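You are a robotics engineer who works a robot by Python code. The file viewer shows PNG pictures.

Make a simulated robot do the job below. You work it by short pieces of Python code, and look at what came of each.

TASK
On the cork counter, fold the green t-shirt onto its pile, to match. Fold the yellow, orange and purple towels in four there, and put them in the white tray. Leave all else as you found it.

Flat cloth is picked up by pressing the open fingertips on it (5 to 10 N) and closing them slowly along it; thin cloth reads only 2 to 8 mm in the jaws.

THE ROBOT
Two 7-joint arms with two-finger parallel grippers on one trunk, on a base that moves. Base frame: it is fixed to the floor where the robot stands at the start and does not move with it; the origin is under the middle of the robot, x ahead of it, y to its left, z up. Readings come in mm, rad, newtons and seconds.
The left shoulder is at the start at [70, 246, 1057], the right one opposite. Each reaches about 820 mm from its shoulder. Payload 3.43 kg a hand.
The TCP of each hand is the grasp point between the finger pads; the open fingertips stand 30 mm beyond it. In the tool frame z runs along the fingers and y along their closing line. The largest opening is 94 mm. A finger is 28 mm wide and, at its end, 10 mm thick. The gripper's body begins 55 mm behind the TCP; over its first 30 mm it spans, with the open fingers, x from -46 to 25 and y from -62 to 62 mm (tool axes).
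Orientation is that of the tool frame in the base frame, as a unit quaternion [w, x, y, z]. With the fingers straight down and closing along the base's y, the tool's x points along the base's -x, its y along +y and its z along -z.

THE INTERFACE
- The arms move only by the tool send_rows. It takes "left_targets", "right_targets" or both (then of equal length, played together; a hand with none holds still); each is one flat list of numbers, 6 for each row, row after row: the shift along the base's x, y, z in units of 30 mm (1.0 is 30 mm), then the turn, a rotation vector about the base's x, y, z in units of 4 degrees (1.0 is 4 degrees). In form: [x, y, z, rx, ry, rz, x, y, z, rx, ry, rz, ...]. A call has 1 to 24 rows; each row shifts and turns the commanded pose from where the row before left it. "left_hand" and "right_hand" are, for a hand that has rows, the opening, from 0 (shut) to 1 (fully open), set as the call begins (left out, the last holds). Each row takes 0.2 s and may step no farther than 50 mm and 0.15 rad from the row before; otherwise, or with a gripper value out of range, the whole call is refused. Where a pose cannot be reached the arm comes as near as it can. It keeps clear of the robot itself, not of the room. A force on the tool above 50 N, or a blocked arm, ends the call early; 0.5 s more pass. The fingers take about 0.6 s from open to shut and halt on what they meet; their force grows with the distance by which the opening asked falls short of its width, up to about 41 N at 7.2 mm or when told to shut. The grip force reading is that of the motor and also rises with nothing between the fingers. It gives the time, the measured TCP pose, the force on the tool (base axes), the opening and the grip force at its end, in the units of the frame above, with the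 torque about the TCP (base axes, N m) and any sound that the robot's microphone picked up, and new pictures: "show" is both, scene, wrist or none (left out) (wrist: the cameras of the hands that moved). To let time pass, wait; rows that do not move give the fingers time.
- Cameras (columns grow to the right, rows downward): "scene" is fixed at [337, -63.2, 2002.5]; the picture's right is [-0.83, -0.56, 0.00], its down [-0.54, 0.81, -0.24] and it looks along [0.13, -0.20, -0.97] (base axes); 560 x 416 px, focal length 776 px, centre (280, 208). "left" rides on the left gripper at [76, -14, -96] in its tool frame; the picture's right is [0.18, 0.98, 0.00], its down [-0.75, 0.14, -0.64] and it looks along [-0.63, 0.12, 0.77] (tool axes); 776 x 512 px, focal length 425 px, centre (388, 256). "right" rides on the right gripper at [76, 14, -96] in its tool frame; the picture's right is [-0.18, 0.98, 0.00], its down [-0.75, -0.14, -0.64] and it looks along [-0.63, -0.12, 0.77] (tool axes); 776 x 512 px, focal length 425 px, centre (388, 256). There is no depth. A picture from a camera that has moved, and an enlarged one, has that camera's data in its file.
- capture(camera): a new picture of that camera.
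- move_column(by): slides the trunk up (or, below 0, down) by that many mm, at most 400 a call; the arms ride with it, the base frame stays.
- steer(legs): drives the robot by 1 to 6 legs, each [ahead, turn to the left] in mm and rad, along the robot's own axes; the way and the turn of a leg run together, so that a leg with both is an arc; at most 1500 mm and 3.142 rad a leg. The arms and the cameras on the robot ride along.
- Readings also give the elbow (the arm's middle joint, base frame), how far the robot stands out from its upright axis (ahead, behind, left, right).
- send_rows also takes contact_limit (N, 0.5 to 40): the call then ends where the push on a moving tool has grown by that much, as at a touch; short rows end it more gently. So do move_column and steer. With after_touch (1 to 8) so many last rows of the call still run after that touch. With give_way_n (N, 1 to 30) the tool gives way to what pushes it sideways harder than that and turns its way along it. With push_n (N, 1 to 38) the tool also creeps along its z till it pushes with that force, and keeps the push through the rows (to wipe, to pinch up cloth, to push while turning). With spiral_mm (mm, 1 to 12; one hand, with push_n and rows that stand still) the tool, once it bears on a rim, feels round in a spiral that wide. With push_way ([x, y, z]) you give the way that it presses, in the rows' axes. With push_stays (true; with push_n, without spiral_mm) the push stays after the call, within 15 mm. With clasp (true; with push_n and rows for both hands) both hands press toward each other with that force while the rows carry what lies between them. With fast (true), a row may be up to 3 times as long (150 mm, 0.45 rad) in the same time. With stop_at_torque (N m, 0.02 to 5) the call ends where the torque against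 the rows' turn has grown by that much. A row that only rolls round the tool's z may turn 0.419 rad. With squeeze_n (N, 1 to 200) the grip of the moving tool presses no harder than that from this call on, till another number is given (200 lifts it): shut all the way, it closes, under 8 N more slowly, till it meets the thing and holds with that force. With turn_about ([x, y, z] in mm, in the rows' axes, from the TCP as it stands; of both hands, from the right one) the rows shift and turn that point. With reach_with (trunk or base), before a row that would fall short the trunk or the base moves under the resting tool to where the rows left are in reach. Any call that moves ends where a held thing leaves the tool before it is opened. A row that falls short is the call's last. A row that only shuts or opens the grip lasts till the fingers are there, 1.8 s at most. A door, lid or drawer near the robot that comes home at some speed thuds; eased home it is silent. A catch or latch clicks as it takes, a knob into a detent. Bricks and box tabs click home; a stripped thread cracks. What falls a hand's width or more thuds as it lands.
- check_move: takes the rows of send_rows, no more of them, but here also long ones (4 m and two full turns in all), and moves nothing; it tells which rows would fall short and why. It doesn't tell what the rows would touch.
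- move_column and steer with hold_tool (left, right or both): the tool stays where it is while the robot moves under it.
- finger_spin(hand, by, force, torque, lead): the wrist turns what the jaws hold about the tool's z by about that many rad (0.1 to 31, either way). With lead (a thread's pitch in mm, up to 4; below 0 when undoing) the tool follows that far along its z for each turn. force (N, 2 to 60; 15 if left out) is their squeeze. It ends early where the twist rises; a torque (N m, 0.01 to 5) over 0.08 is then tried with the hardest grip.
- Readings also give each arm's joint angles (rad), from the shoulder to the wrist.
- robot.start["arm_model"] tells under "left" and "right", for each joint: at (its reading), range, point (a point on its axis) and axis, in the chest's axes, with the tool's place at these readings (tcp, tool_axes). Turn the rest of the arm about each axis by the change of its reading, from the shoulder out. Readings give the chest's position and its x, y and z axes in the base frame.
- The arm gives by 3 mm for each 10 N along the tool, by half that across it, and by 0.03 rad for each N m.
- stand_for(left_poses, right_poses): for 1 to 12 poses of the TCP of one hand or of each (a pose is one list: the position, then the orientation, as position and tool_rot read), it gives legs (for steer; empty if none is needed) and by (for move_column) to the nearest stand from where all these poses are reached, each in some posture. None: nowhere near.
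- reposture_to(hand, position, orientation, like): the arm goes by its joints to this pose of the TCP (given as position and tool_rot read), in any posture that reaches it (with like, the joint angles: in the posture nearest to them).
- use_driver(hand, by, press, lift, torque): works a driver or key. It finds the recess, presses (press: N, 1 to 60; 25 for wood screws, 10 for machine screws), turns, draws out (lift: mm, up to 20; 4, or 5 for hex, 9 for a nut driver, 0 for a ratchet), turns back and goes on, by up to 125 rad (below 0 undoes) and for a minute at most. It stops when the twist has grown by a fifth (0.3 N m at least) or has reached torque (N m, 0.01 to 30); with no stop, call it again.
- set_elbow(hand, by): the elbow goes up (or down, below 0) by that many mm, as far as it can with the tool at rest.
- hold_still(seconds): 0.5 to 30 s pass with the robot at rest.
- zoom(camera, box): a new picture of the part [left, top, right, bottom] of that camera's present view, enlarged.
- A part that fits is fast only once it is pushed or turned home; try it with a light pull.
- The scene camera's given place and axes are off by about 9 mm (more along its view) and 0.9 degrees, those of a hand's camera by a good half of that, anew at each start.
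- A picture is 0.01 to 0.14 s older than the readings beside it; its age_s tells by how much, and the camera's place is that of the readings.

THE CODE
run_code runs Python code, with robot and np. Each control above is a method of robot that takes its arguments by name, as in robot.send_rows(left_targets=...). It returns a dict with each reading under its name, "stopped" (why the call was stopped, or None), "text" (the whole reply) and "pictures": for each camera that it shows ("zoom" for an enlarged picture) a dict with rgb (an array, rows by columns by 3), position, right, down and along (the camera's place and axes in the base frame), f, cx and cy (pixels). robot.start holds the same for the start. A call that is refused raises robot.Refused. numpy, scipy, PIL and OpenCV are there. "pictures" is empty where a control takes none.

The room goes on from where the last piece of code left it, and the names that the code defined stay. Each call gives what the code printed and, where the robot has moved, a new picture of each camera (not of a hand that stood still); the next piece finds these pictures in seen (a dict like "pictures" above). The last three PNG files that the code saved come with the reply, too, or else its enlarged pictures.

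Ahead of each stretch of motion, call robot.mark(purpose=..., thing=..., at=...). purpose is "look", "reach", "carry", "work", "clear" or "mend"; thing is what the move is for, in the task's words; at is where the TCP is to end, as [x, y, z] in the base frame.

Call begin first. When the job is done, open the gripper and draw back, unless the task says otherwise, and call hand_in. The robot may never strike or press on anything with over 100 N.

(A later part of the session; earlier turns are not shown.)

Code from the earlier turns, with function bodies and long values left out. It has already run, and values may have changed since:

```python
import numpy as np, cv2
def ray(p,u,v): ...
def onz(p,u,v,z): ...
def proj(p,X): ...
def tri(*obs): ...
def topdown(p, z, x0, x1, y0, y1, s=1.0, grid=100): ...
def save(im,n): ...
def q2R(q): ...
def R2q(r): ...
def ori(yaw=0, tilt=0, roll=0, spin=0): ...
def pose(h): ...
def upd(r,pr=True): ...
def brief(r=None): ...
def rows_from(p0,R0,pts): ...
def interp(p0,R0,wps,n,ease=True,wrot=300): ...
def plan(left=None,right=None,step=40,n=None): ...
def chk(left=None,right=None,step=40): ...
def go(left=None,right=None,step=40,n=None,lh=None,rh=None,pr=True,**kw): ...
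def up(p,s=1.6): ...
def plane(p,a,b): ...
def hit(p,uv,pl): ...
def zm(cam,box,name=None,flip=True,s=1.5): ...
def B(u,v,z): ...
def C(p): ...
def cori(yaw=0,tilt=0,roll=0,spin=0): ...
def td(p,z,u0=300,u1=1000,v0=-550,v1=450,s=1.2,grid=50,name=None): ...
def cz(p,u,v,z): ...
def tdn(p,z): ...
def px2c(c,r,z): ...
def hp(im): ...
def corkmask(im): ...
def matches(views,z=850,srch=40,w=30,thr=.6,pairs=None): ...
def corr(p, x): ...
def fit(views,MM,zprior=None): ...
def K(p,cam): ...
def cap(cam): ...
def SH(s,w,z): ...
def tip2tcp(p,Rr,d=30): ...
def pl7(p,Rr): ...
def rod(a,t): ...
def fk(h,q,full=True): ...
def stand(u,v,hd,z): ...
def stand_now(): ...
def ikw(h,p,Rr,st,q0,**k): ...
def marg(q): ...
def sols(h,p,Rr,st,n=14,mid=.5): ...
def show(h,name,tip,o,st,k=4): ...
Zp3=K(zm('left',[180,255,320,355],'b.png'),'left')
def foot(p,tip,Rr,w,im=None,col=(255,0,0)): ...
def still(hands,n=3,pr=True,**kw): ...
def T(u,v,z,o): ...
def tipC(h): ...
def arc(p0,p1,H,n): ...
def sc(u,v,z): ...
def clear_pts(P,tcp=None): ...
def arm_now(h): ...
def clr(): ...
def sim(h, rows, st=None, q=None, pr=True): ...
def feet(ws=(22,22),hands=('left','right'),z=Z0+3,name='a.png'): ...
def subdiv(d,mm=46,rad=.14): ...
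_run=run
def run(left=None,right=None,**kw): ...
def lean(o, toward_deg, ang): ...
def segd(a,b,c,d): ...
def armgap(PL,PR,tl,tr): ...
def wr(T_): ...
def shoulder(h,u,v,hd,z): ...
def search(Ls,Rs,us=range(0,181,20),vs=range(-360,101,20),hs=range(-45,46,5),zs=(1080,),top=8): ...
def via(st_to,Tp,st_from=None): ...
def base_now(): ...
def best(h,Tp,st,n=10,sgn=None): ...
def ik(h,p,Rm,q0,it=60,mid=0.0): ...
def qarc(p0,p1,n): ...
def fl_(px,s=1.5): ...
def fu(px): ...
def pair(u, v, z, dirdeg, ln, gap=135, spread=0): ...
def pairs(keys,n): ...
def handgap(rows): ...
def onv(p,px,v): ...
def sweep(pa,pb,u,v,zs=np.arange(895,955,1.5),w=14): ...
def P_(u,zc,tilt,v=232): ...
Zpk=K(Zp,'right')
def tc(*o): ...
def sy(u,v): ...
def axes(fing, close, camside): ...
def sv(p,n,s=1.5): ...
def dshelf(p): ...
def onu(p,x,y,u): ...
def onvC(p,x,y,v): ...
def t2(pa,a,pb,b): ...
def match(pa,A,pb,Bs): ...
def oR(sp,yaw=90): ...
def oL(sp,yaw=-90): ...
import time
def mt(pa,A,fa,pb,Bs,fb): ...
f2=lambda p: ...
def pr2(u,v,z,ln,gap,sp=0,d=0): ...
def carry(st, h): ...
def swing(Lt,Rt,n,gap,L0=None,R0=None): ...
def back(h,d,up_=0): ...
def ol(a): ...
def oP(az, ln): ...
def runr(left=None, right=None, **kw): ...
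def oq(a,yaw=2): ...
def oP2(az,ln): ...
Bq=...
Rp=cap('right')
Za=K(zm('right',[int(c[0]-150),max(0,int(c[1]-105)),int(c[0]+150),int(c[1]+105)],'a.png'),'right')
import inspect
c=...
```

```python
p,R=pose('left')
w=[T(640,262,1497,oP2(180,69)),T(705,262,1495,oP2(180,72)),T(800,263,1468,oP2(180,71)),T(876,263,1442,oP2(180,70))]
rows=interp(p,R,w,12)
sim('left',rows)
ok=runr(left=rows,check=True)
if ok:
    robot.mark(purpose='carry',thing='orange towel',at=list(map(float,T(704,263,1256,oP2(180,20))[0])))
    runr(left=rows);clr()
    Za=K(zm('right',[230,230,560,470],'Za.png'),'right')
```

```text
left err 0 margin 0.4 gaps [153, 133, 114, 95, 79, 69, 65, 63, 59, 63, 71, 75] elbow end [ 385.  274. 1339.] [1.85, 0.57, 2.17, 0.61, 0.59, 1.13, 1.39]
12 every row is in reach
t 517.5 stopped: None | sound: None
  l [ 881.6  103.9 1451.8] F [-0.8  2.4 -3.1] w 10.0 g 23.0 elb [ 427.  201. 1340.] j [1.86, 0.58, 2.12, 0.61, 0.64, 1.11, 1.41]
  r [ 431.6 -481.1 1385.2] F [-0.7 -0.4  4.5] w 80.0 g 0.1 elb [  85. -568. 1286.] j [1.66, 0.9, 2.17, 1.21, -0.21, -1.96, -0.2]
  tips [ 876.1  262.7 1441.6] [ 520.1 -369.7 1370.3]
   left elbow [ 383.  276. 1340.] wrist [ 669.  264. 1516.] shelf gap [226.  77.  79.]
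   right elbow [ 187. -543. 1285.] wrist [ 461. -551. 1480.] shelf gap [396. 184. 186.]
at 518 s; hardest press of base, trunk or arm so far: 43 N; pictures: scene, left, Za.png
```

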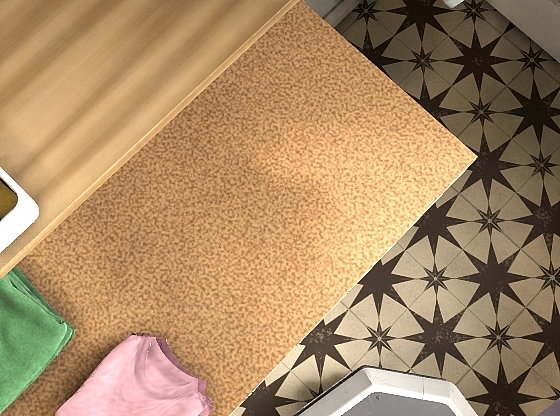

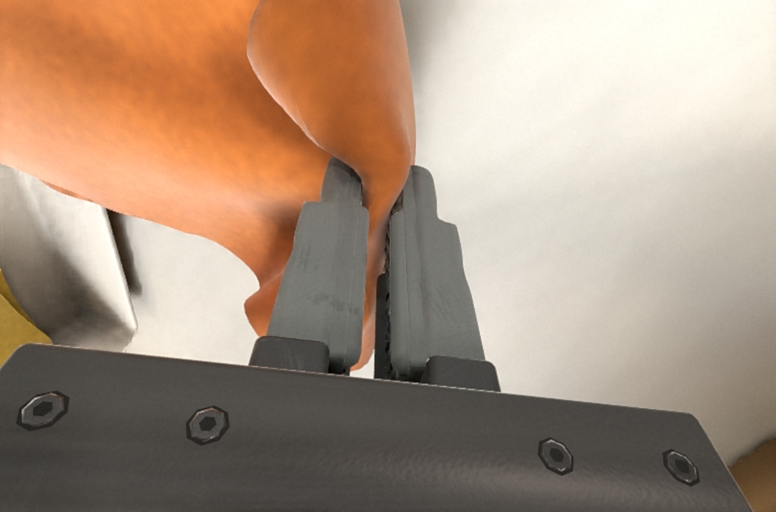

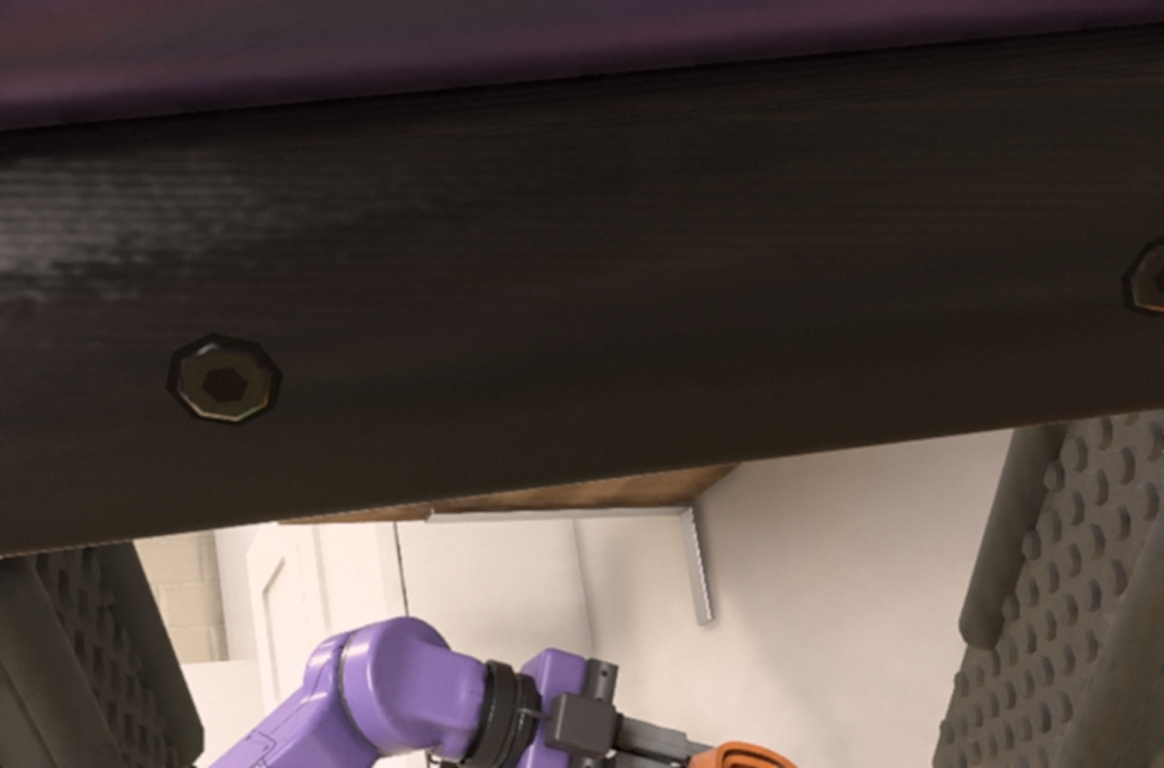

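```python
Za=K(zm('right',[210,55,470,255],'Za.png'),'right')
print(Za['rgb'].shape)
```

```text
(512, 776, 3)
at 520 s; hardest press of base, trunk or arm so far: 43 N; pictures: Za.png
```

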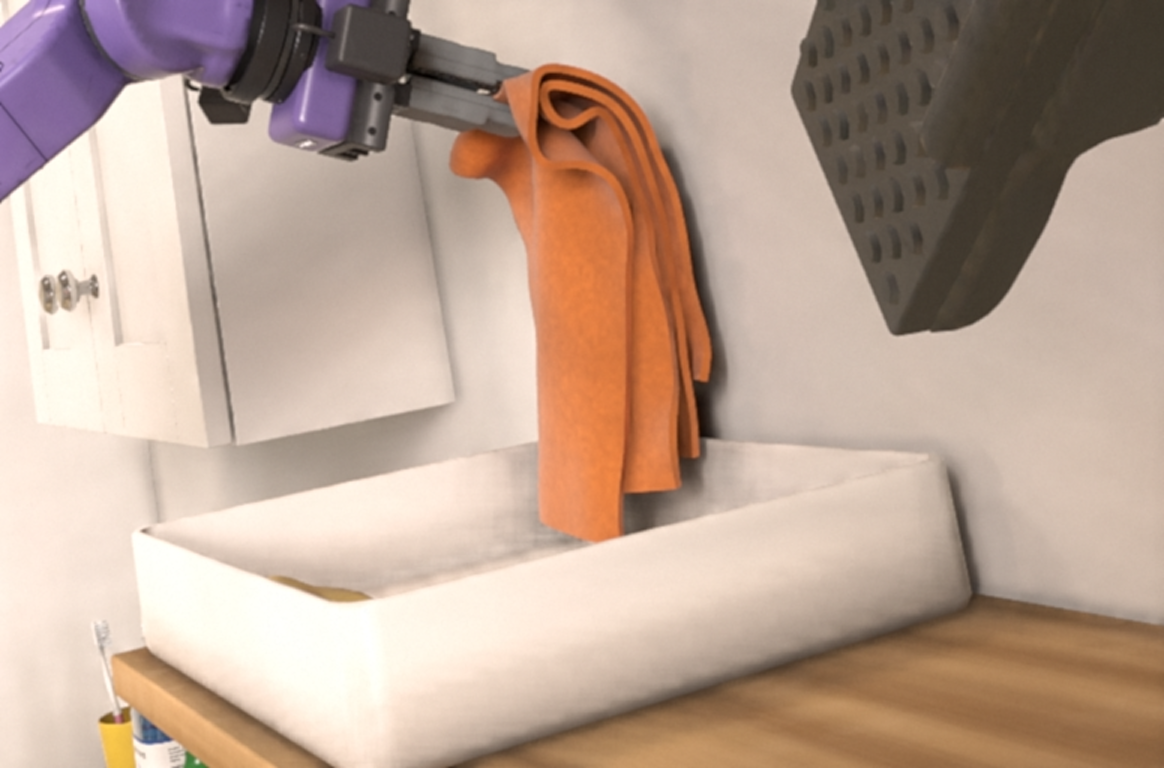

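```python
for px in [(620,540),(678,488),(697,457),(707,380),(630,210),(555,70)]:
    print(px,[onvC(Za,*fl_(px),v).round() for v in (185,200,215)])
print([onvC(Za,*fl_((541,520)),v).round() for v in (300,320,335)])
print('rim', [cz(Za,*fl_(px),1265).round() for px in [(935,457),(372,602),(140,530),(700,438)]])
```

```text
(620, 540) [array([ 843.,  185., 1231.]), array([ 851.,  200., 1228.]), array([ 859.,  215., 1225.])]
(678, 488) [array([ 878.,  185., 1248.]), array([ 887.,  200., 1245.]), array([ 896.,  215., 1243.])]
(697, 457) [array([ 892.,  185., 1260.]), array([ 901.,  200., 1257.]), array([ 910.,  215., 1255.])]
(707, 380) [array([ 905.,  185., 1294.]), array([ 915.,  200., 1292.]), array([ 924.,  215., 1291.])]
(630, 210) [array([ 879.,  185., 1380.]), array([ 888.,  200., 1380.]), array([ 898.,  215., 1381.])]
(555, 70) [array([ 852.,  185., 1453.]), array([ 860.,  200., 1454.]), array([ 869.,  215., 1456.])]
[array([ 861.,  300., 1228.]), array([ 871.,  320., 1224.]), array([ 878.,  335., 1222.])]
rim [array([ 900.,   25., 1265.]), array([ 655.,   17., 1265.]), array([ 650.,  312., 1265.]), array([ 909.,  206., 1265.])]
at 520 s; hardest press of base, trunk or arm so far: 43 N; pictures: none, as the robot has not moved
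```

```python
p,R=pose('left')
w=[T(897,263,1437,oP2(180,70)),T(893,263,1424,oP2(180,69)),T(864,263,1411,oP2(180,66)),T(838,263,1390,oP2(180,62)),T(812,263,1362,oP2(180,58))]
rows=[w[0],w[1]]+interp(w[1][0],w[1][1],w[2:],6,ease=False)
sim('left',rows)
if runr(left=rows,check=True):
    runr(left=rows);clr()
    Za=K(zm('right',[230,55,490,255],'Za.png'),'right')
```

```text
left err 507 margin 0.0 gaps [83, 82, 93, 94, 97, 102, 108, 115] elbow end [ 304.  341. 1416.] [2.5, 0.76, 0.68, 1.15, 1.57, 0.87, -3.0]
8 left hand would fall short: row 1 (row 1: the arm is stretched; short by 4.0 mm and 0.0 rad; another posture of the arm reaches the last pose; with reach_with the robot looks for a place from which the rows are in reach)
at 520 s; hardest press of base, trunk or arm so far: 43 N; pictures: scene
```

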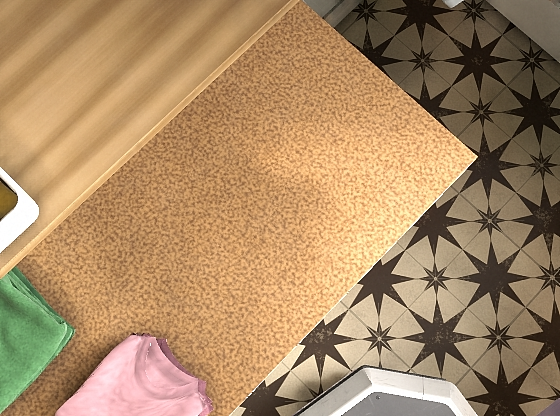

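```python
p,R=pose('left')
w=[T(890,263,1436,oP2(180,72)),T(887,263,1424,oP2(180,71)),T(862,263,1411,oP2(180,67)),T(837,263,1390,oP2(180,62)),T(812,263,1362,oP2(180,58))]
rows=[w[0],w[1]]+interp(w[1][0],w[1][1],w[2:],6,ease=False)
sim('left',rows)
if runr(left=rows,check=True):
    runr(left=rows);clr()
    Za=K(zm('right',[230,55,490,255],'Za.png'),'right')
```

```text
left err 0 margin 0.43 gaps [89, 97, 96, 96, 98, 101, 108, 114] elbow end [ 356.  351. 1298.] [1.73, 0.88, 2.04, 1.14, 0.62, 1.43, 1.53]
8 every row is in reach
t 522.1 stopped: None | sound: None
  l [ 821.   115.6 1377.9] F [-0.4  1.4 -2.3] w 10.0 g 23.6 elb [ 415.  279. 1294.] j [1.72, 0.88, 2.07, 1.15, 0.59, 1.44, 1.53]
  r [ 431.8 -480.6 1385.3] F [-0.9 -0.4  4.4] w 80.0 g 0.2 elb [  86. -568. 1285.] j [1.66, 0.89, 2.17, 1.21, -0.21, -1.96, -0.2]
  tips [ 811.8  263.5 1362.2] [ 520.2 -369.1 1370.4]
   left elbow [ 357.  351. 1294.] wrist [ 624.  262. 1477.] shelf gap [233. 116. 118.]
   right elbow [ 188. -542. 1285.] wrist [ 461. -550. 1480.] shelf gap [396. 184. 186.]
at 522 s; hardest press of base, trunk or arm so far: 43 N; pictures: scene, left, Za.png
```

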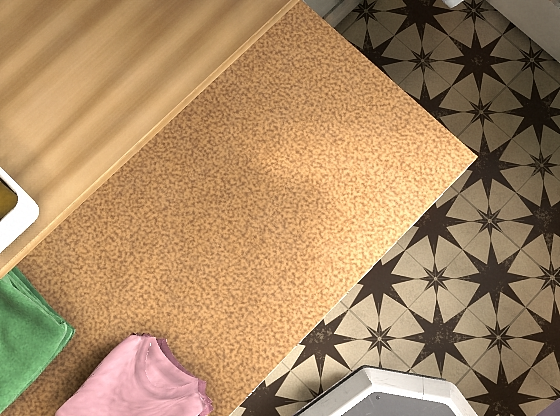

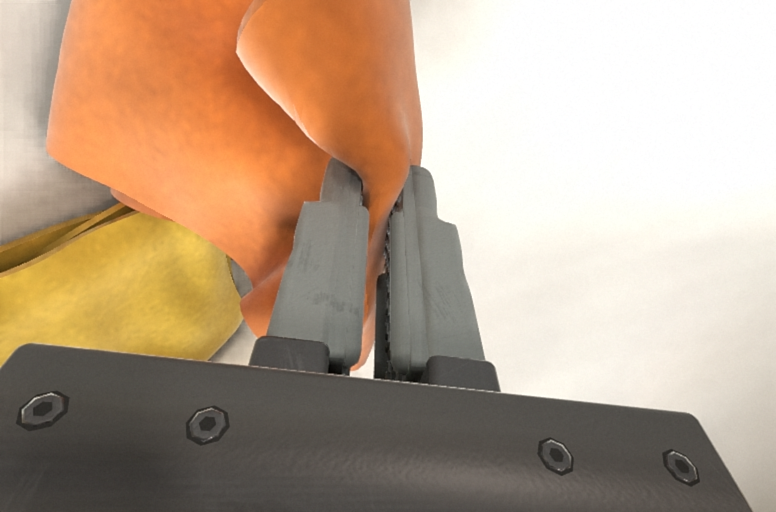

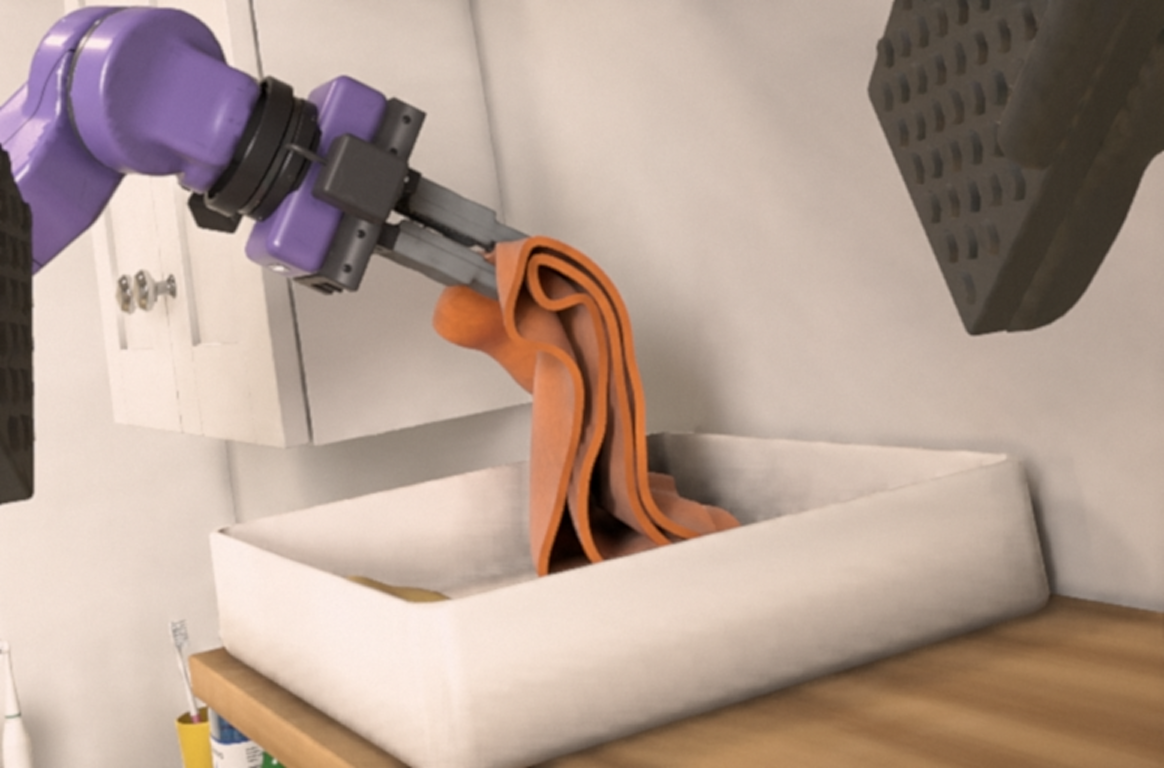

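```python
p,R=pose('left')
w=[T(772,263,1322,oP2(180,49)),T(735,263,1285,oP2(180,35)),T(705,263,1257,oP2(180,20))]
rows=interp(p,R,w,9)
sim('left',rows)
if runr(left=rows,check=True):
    runr(left=rows);clr()
    Za=K(zm('right',[250,55,510,255],'Za.png'),'right')
```

```text
left err 0 margin 0.51 gaps [118, 124, 128, 127, 128, 128, 127, 128, 129] elbow end [ 347.  359. 1311.] [1.85, 0.92, 1.8, 1.15, 0.66, 2.14, 1.21]
9 every row is in reach
t 525.0 stopped: None | sound: None
  l [ 731.6  131.8 1286.1] F [ 0.3  0.2 -0.9] w 9.8 g 22.3 elb [ 406.  289. 1314.] j [1.86, 0.91, 1.78, 1.13, 0.68, 2.14, 1.21]
  r [ 431.8 -480.9 1385.2] F [-0.6 -0.5  4.2] w 80.0 g 0.0 elb [  86. -568. 1285.] j [1.66, 0.89, 2.17, 1.21, -0.21, -1.96, -0.2]
  tips [ 705.4  262.9 1257.9] [ 520.3 -369.4 1370.3]
   left elbow [ 347.  358. 1313.] wrist [ 631.  264. 1465.] shelf gap [249. 128. 130.]
   right elbow [ 188. -543. 1285.] wrist [ 461. -551. 1480.] shelf gap [396. 184. 186.]
at 525 s; hardest press of base, trunk or arm so far: 43 N; pictures: scene, left, Za.png
```

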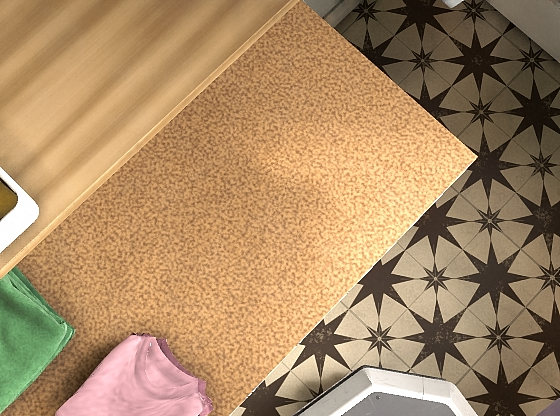

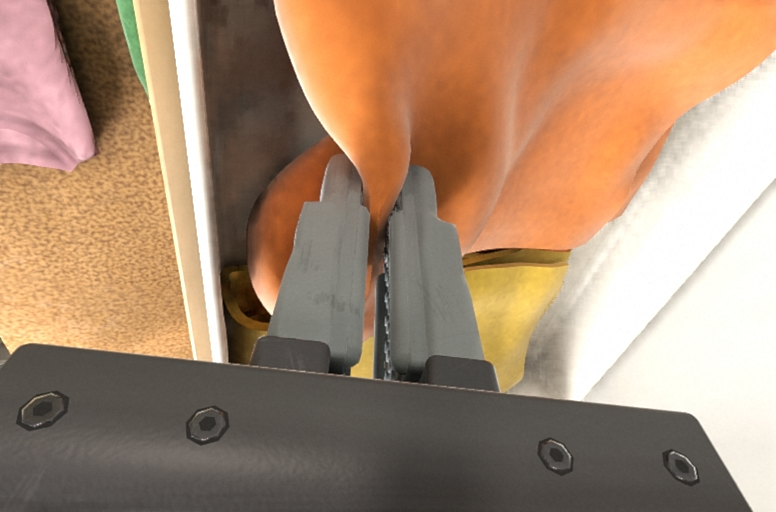

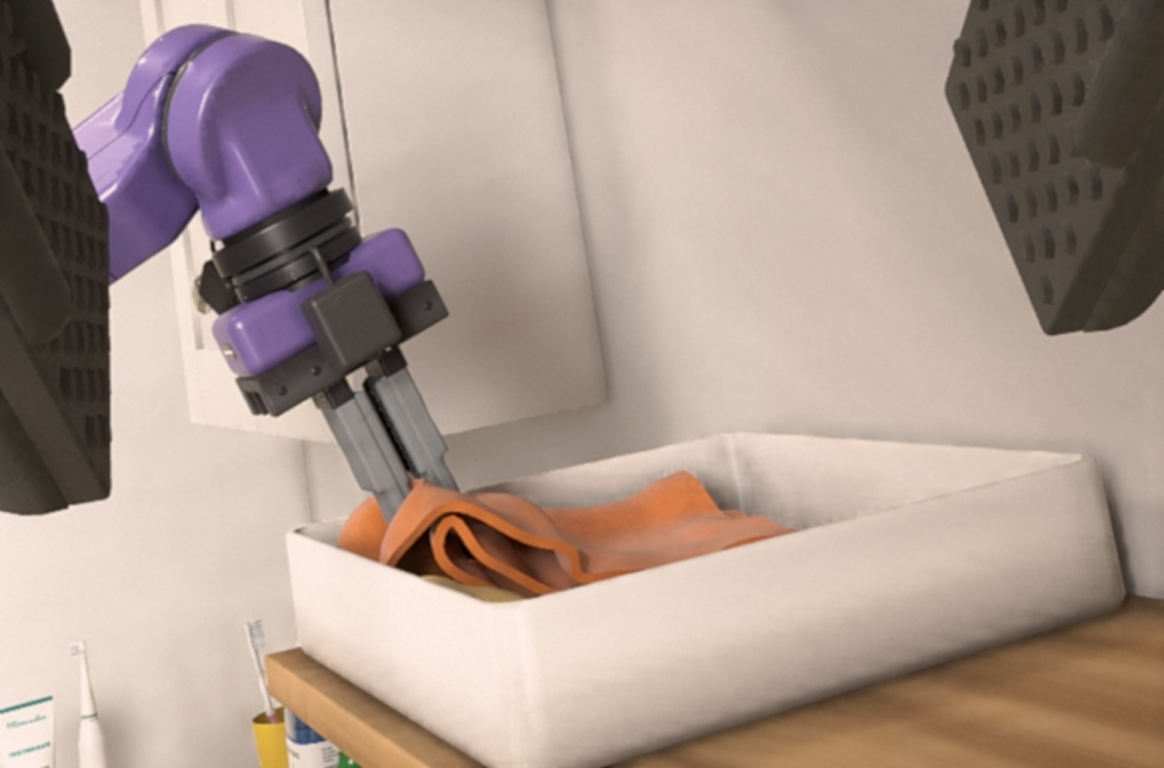

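```python
runr(left=[T(702,261,1250,oP2(180,17))],pr=False)
robot.mark(purpose='clear',thing='orange towel',at=list(map(float,T(690,250,1372,oP2(180,22))[0])))
still(['left'],2,left_hand=32/94,pr=False)
p,R=pose('left')
w=[back('left',45,10),T(690,250,1372,oP2(180,22))]
rows=interp(p,R,w,6)
sim('left',rows)
runr(left=rows);clr()
Za=K(zm('right',[250,55,510,255],'Za.png'),'right')
La=cap('left');save(td(La,1232,600,950,0,380,s=2.4),'td.png')
```

```text
left err 0 margin 0.53 gaps [121, 97, 74, 52, 31, 20] elbow end [ 346.  320. 1377.] [2.13, 0.74, 1.67, 0.9, 0.6, 2.33, 1.02]
t 529.1 stopped: None | sound: None
  l [ 713.8  121.8 1400. ] F [-0.5 -0.5 -0.2] w 31.6 g 0.0 elb [ 398.  250. 1379.] j [2.14, 0.73, 1.65, 0.88, 0.63, 2.32, 1.01]
  r [ 431.8 -481.1 1385.1] F [-0.8 -0.2  4.6] w 80.0 g 0.2 elb [  86. -568. 1285.] j [1.66, 0.89, 2.17, 1.21, -0.21, -1.96, -0.2]
  tips [ 690.8  249.7 1372.2] [ 520.3 -369.6 1370.1]
   left elbow [ 346.  318. 1379.] wrist [ 609.  251. 1577.] shelf gap [278.  20.  22.]
   right elbow [ 188. -543. 1285.] wrist [ 461. -551. 1480.] shelf gap [395. 184. 186.]
at 529 s; hardest press of base, trunk or arm so far: 43 N; pictures: scene, left, Za.png, td.png
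```

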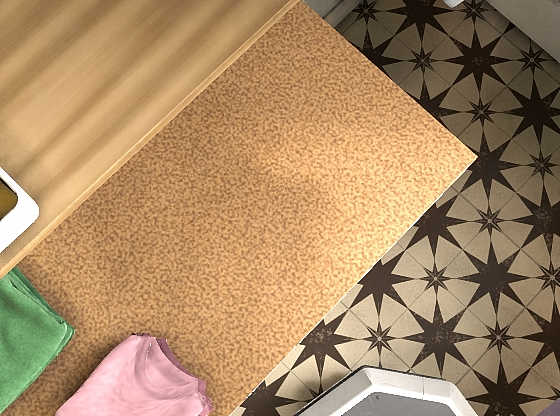

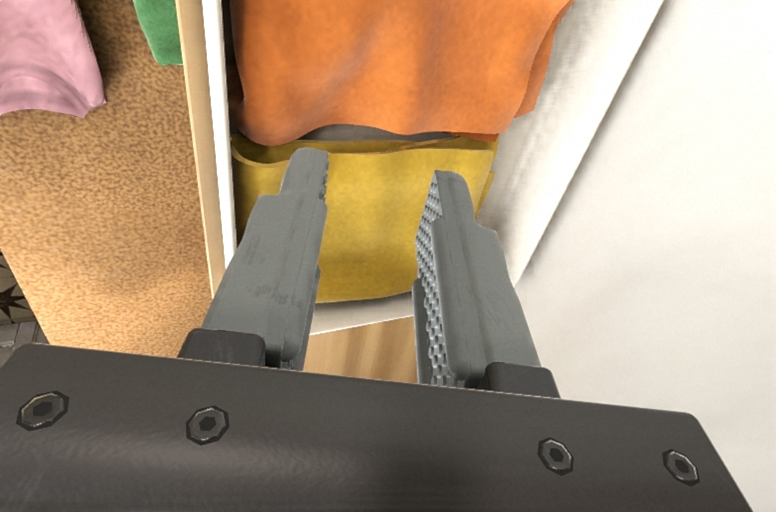

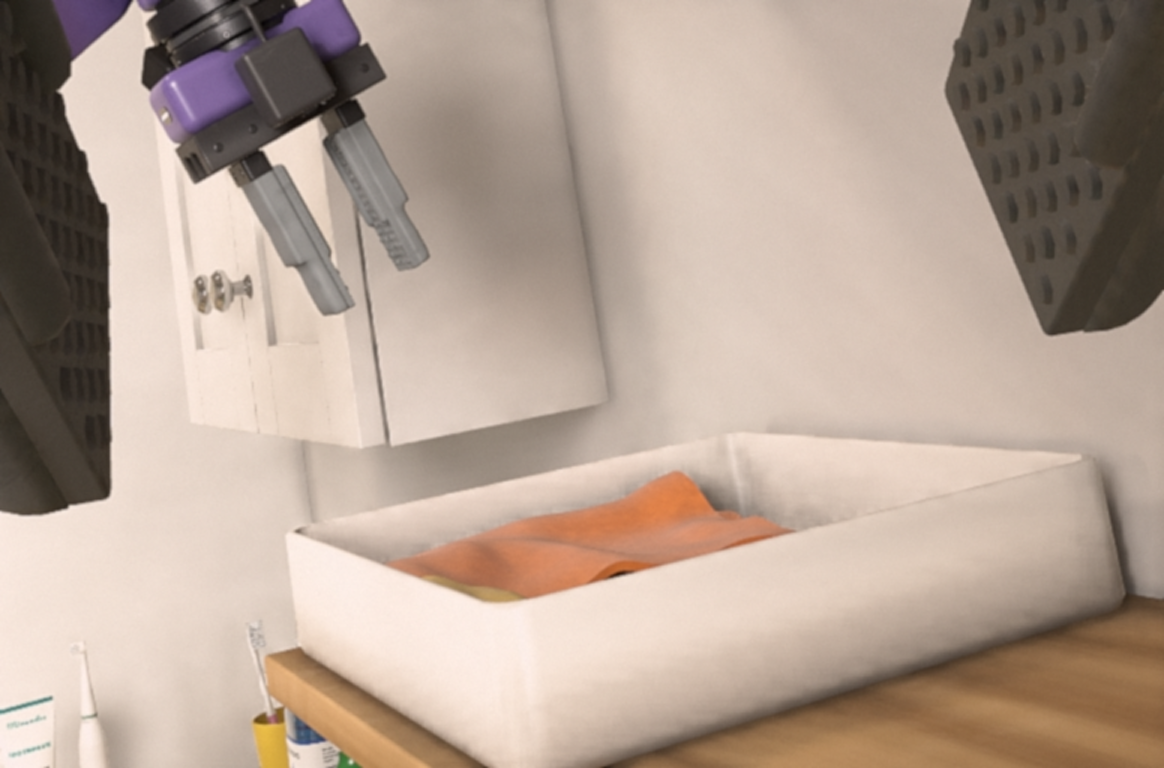

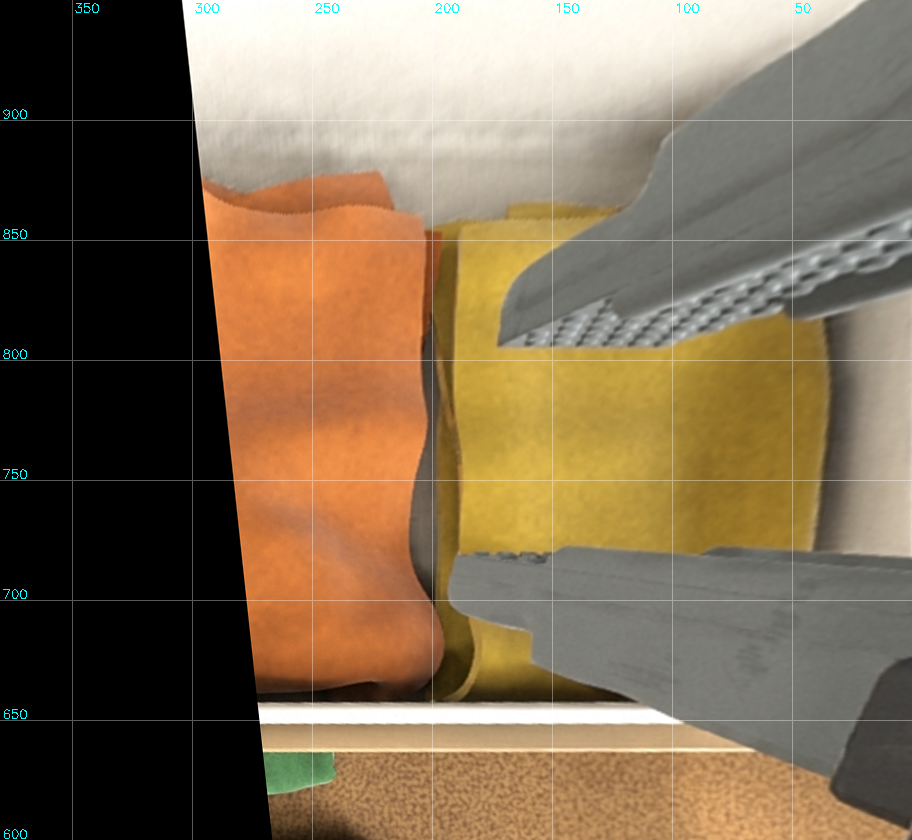

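```python
Zb=K(zm('right',[325,90,440,166],'Zb.png'),'right')
print([onvC(Za,*fl_((678,472)),v).round() for v in (310,325,337)])
print([onvC(Za,*fl_((545,510)),v).round() for v in (310,325,337)])
print('rim',[cz(Za,*fl_(px),1265).round() for px in [(1082,457),(525,602),(290,532),(730,435)]])
Zl=K(zm('left',[200,0,620,280],'Zl.png',flip=False),'left')
```

```text
[array([ 861.,  310., 1252.]), array([ 868.,  325., 1250.]), array([ 874.,  337., 1249.])]
[array([ 782.,  310., 1248.]), array([ 787.,  325., 1246.]), array([ 792.,  337., 1244.])]
rim [array([ 899.,   28., 1265.]), array([ 655.,   17., 1265.]), array([ 647.,  308., 1265.]), array([ 898.,  315., 1265.])]
at 529 s; hardest press of base, trunk or arm so far: 43 N; pictures: Zb.png, Zl.png
```

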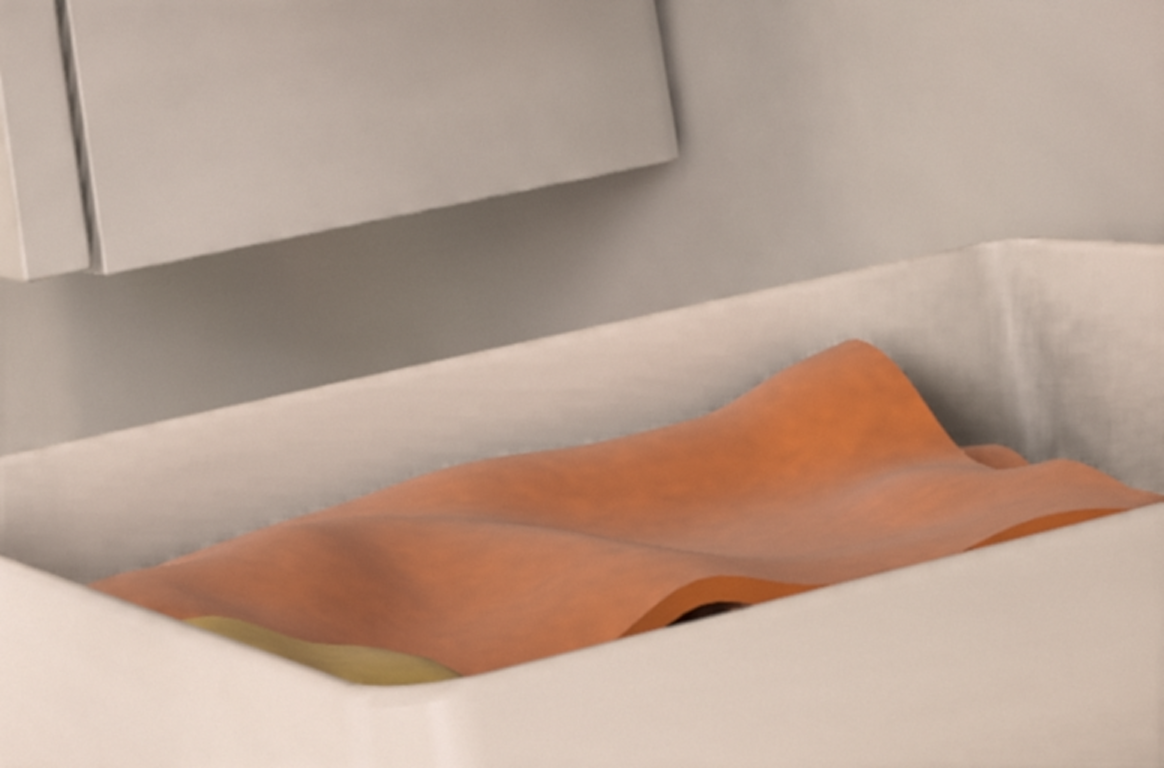

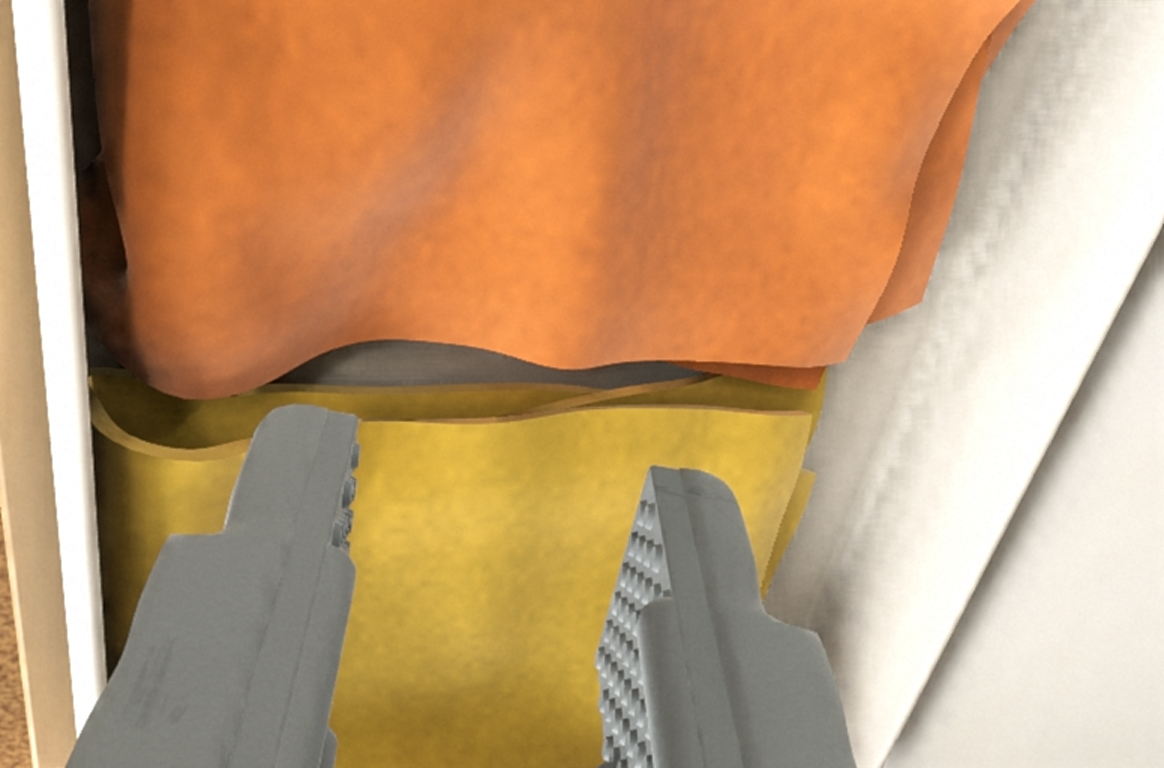

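```python
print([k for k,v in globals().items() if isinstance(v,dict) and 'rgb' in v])
def show(p,name,flip=True,s=1.5):
    im=p['rgb'][::-1,::-1] if flip else p['rgb']
    save(cv2.resize(np.ascontiguousarray(im),None,fx=s,fy=s,interpolation=cv2.INTER_CUBIC),name)
for n in ('Zp3','Zp2','Zp1','Zp'):
    if n in globals(): show(globals()[n],n+'.png');print(n,C(globals()[n]['position']).round(),C(globals()[n]['along']).round(2))
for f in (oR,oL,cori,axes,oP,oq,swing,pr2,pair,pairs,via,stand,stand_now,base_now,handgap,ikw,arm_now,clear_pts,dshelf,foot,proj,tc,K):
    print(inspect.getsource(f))
```

```text
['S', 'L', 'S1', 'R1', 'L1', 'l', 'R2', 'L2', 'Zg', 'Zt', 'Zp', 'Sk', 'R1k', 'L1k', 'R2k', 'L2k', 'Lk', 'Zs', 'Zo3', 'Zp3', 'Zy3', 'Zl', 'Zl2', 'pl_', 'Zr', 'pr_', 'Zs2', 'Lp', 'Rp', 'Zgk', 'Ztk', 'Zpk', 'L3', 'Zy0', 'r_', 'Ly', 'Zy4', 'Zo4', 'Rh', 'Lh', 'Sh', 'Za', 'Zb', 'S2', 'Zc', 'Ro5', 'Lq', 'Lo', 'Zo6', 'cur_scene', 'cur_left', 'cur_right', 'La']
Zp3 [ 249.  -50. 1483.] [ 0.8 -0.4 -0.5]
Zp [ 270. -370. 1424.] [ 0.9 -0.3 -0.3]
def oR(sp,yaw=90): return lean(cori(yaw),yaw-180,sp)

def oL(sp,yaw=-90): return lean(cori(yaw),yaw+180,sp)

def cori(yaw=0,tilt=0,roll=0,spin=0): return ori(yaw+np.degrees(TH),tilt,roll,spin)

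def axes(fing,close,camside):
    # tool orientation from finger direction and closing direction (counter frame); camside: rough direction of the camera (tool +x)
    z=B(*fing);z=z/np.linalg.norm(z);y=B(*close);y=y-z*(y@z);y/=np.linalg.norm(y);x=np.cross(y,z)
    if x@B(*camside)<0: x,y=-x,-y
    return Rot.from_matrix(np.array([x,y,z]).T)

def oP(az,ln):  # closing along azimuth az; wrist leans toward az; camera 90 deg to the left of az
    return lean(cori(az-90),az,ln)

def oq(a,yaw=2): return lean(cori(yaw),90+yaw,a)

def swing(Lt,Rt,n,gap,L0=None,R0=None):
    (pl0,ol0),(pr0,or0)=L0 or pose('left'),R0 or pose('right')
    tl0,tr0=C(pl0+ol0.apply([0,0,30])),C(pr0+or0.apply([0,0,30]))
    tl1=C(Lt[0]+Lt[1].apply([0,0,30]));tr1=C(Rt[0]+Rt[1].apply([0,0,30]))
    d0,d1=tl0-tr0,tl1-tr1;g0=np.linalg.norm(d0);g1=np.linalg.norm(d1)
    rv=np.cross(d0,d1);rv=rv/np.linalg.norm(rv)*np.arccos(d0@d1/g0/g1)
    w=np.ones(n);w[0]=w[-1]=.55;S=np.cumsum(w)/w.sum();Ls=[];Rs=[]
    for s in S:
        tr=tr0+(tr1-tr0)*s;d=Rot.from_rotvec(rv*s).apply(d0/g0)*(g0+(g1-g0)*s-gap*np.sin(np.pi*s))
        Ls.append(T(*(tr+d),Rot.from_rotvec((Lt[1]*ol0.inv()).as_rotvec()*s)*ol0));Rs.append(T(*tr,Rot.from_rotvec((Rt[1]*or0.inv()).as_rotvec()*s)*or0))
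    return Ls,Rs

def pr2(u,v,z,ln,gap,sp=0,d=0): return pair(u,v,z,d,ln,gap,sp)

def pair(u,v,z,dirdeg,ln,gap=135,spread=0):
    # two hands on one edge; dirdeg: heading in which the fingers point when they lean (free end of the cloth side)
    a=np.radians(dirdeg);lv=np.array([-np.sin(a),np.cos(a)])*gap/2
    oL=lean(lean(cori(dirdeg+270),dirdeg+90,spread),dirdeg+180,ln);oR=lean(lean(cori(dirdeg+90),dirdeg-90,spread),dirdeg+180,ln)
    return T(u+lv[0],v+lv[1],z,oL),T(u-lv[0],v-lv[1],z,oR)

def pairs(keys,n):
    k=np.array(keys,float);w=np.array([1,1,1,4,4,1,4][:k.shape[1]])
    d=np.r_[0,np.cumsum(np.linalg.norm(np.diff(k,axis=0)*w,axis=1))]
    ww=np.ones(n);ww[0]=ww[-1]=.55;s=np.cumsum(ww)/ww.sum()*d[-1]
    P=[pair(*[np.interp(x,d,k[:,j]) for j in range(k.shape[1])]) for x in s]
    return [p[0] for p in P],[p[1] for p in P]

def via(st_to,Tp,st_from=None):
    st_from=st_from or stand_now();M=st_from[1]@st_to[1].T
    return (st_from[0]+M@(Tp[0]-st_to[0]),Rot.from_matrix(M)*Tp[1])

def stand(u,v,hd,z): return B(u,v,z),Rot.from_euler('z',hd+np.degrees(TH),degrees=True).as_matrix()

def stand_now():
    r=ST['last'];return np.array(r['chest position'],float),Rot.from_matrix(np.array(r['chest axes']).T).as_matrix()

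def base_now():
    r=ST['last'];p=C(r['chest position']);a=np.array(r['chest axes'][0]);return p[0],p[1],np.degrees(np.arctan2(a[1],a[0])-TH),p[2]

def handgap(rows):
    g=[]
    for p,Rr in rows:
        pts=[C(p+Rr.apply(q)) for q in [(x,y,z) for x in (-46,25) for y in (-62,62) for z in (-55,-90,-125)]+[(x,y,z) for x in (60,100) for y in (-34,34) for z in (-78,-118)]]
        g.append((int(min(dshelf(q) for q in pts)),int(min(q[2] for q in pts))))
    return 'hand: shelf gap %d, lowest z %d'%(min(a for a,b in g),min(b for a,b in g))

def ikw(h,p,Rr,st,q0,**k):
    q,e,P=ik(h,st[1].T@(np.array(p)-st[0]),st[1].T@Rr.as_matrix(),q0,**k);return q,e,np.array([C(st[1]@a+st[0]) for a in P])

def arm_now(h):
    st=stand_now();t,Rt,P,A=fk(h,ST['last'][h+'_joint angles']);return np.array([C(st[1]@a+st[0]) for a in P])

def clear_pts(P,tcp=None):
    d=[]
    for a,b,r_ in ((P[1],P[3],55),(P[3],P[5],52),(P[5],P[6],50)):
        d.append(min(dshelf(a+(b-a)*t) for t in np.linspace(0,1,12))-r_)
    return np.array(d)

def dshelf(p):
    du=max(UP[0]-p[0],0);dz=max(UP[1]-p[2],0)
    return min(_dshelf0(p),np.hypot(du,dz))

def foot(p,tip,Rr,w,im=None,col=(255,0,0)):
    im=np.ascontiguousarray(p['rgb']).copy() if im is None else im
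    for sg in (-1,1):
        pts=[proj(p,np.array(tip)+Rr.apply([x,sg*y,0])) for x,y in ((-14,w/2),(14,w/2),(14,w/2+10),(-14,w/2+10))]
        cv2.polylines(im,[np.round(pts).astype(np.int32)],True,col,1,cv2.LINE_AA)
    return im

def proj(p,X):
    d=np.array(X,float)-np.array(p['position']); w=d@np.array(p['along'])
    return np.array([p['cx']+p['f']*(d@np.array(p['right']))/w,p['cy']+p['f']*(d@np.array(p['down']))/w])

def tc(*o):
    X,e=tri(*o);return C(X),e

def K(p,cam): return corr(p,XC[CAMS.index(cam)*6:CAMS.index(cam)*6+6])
at 529 s; hardest press of base, trunk or arm so far: 43 N; pictures: Zp3.png, Zp.png
```

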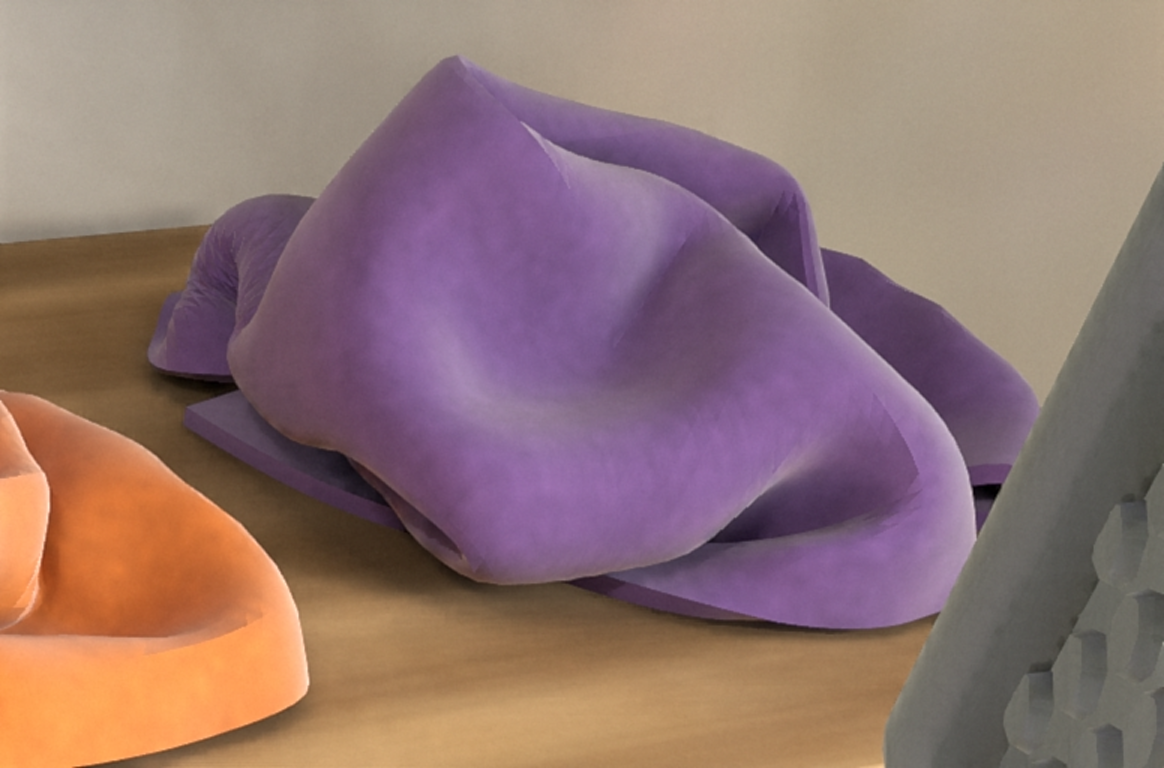

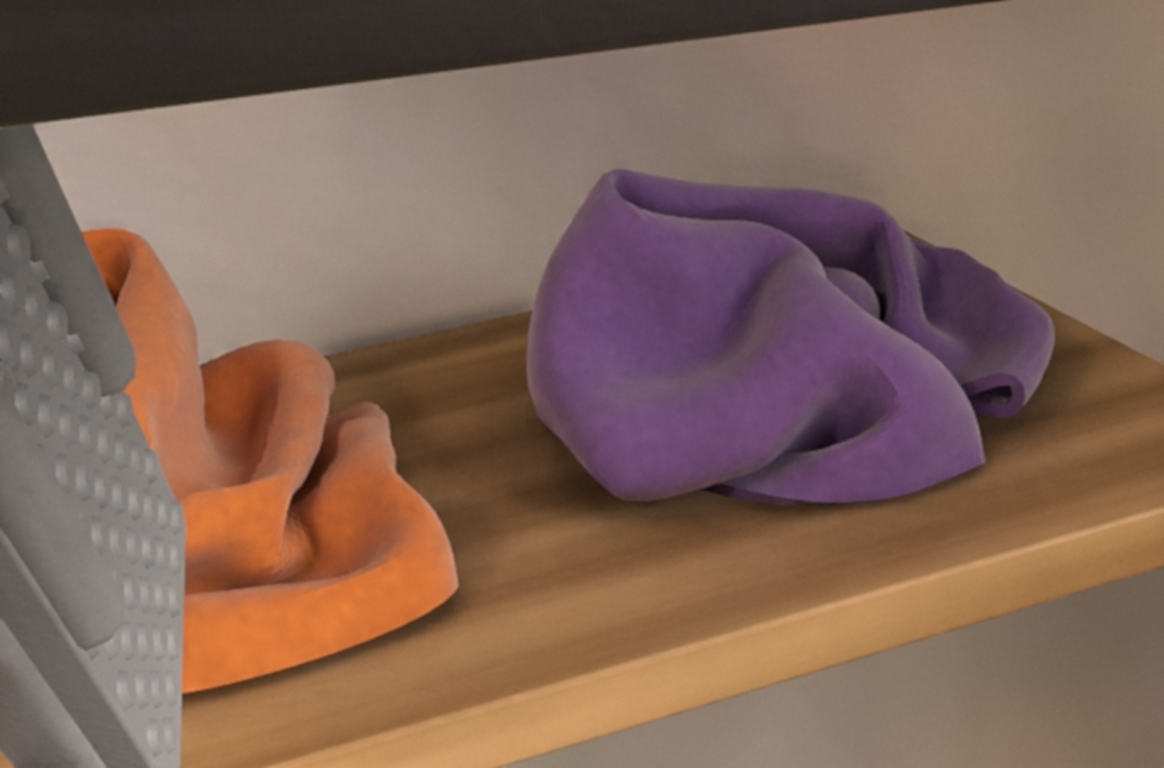

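```python
for px in [(187,408),(240,390),(300,462),(395,512),(600,580),(700,605),(830,628)]:
    print(px,cz(Zp3,*fl_(px),1213).round())
Zpk_=Zpk
print(t2(Zp3,(457,57),Zpk,(612,171)), t2(Zp3,(797,195),Zpk,(885,221)), t2(Zp3,(490,584),Zpk,(630,500)), t2(Zp3,(700,232),Zpk,(787,247)),t2(Zp3,(918,472),Zpk,(898,405)))
print(cz(Zpk,*fl_((984,462)),1208).round(),cz(Zpk,*fl_((1020,412)),1208).round(),cz(Zp3,*fl_((150,365)),1210).round())
print(base_now())
for h in ('left','right'): print(arm_now(h).round())
```

```text
(187, 408) [ 803. -470. 1213.]
(240, 390) [ 809. -488. 1213.]
(300, 462) [ 771. -477. 1213.]
(395, 512) [ 743. -482. 1213.]
(600, 580) [ 703. -503. 1213.]
(700, 605) [ 688. -515. 1213.]
(830, 628) [ 672. -534. 1213.]
(array([ 787.2, -511.1, 1295. ]), array([0.4, 0.4])) (array([ 775.6, -605.2, 1261.1]), array([0.6, 0.6])) (array([ 711.8, -482.7, 1210.6]), array([0., 0.])) (array([ 756. , -559.4, 1264.5]), array([0.8, 0.8])) (array([ 685.3, -562.8, 1234.8]), array([2.5, 2.5]))
[ 681. -589. 1208.] [ 708. -617. 1208.] [ 834. -481. 1210.]
(np.float64(8.014963490172738), np.float64(-44.891094442563976), np.float64(-10.519411993081215), np.float64(1249.9))
[[ 109.  117. 1250.]
 [ 122.  185. 1250.]
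 [ 186.  232. 1285.]
 [ 346.  318. 1379.]
 [ 437.  316. 1443.]
 [ 609.  251. 1577.]
 [ 629.  250. 1526.]]
[[  44. -231. 1250.]
 [  32. -300. 1250.]
 [  73. -376. 1255.]
 [ 188. -543. 1285.]
 [ 280. -565. 1344.]
 [ 461. -551. 1480.]
 [ 476. -506. 1453.]]
at 529 s; hardest press of base, trunk or arm so far: 43 N; pictures: none, as the robot has not moved
```

```python
pr0,or0=pose('right');pl0,ol0=pose('left')
Rpre=T(640,-535,1325,oR(44,-18))
Rr_=interp(pr0,or0,[T(570,-470,1355,oR(50,25)),Rpre],14)
q=sim('right',Rr_);print(handgap(Rr_))
g=T(728,-566,1236,oR(46,-18));rr=interp(*Rpre,[g],5);q2=sim('right',rr,q=q);print(handgap(rr))
Lmid=T(500,-40,1310,oL(48,-68))
Lr_=interp(pl0,ol0,[T(600,215,1372,lean(oL(12,-88),180,22)),T(520,90,1350,lean(oL(35,-78),180,8)),Lmid],14)
ql=sim('left',Lr_);print(handgap(Lr_))
lr=interp(*Lmid,[T(452,-100,1075,oL(80,-98))],8);sim('left',lr,q=ql);print(handgap(lr))
runr(left=Lr_,right=Rr_,check=True)
```

```text
right err 0 margin 0.4 gaps [187, 193, 198, 203, 205, 205, 204, 201, 197, 191, 183, 174, 164, 158] elbow end [ 201. -524. 1325.] [1.89, 0.81, 1.78, 1.18, -1.4, -1.65, 0.98]
hand: shelf gap 167, lowest z 1333
right err 0 margin 0.7 gaps [162, 162, 134, 107, 93] elbow end [ 257. -478. 1297.] [1.73, 0.58, 1.77, 0.74, -1.56, -1.28, 0.67]
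hand: shelf gap 45, lowest z 1239
left err 0 margin 0.22 gaps [26, 42, 63, 84, 96, 108, 122, 136, 151, 164, 178, 192, 207, 216] elbow end [ 351.  363. 1253.] [1.48, 0.92, 2.32, 2.01, 1.24, 1.64, 2.78]
hand: shelf gap 101, lowest z 1307
left err 0 margin 0.22 gaps [209, 178, 150, 129, 117, 110, 108, 113] elbow end [ 278.  381. 1103.] [0.57, 0.94, 2.32, 1.99, 2.04, 0.88, 1.64]
hand: shelf gap 100, lowest z 995
14 every row is in reach
at 529 s; hardest press of base, trunk or arm so far: 43 N; pictures: scene
```

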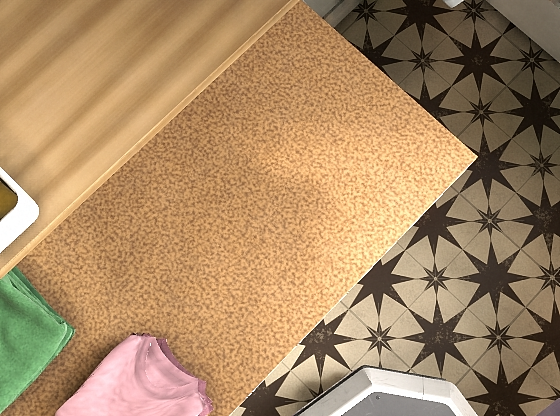

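```python
Lv=T(452,-80,1085,oL(80,-98))
Lr_=interp(pl0,ol0,[T(600,215,1368,lean(oL(14,-90),180,22)),T(510,100,1300,lean(oL(48,-90),180,8)),T(465,-10,1180,oL(70,-96)),Lv],18)
Rr_=interp(pr0,or0,[T(570,-470,1355,oR(50,25)),Rpre],18)
ql=sim('left',Lr_);print(handgap(Lr_))
if runr(left=Lr_,right=Rr_,check=True):
    robot.mark(purpose='reach',thing='purple towel',at=list(map(float,g[0])))
    runr(left=Lr_,right=Rr_,lh=46/94,rh=70/94);clr()
    Rp1=cap('right');show(Rp1,'Rp1.png')
```

```text
left err 0 margin 0.25 gaps [28, 50, 76, 94, 110, 128, 147, 169, 191, 166, 143, 124, 110, 100, 95, 96, 102, 109] elbow end [ 281.  403. 1142.] [0.72, 1.08, 2.15, 2.02, 2.27, 0.83, 1.53]
hand: shelf gap 89, lowest z 1005
18 every row is in reach
t 533.9 stopped: None | sound: None
  l [ 439.  -132.5 1089.9] F [-1.7  3.4 -2.1] w 45.8 g 0.0 elb [ 356.  346. 1158.] j [0.84, 1.11, 2.02, 2.01, 2.36, 0.81, 1.48]
  r [ 512.9 -632.4 1346. ] F [-1.  -0.3  1.2] w 69.8 g 0.1 elb [  98. -553. 1328.] j [1.91, 0.82, 1.74, 1.19, -1.38, -1.63, 0.97]
  tips [ 451.5  -79.5 1084.5] [ 639.4 -534.7 1324.4]
   left elbow [ 287.  405. 1158.] wrist [ 483.  134. 1124.] shelf gap [291. 109. 111.]
   right elbow [ 198. -526. 1329.] wrist [ 494. -488. 1483.] shelf gap [396. 160. 162.]
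at 534 s; hardest press of base, trunk or arm so far: 43 N; pictures: scene, right, left, Rp1.png
```

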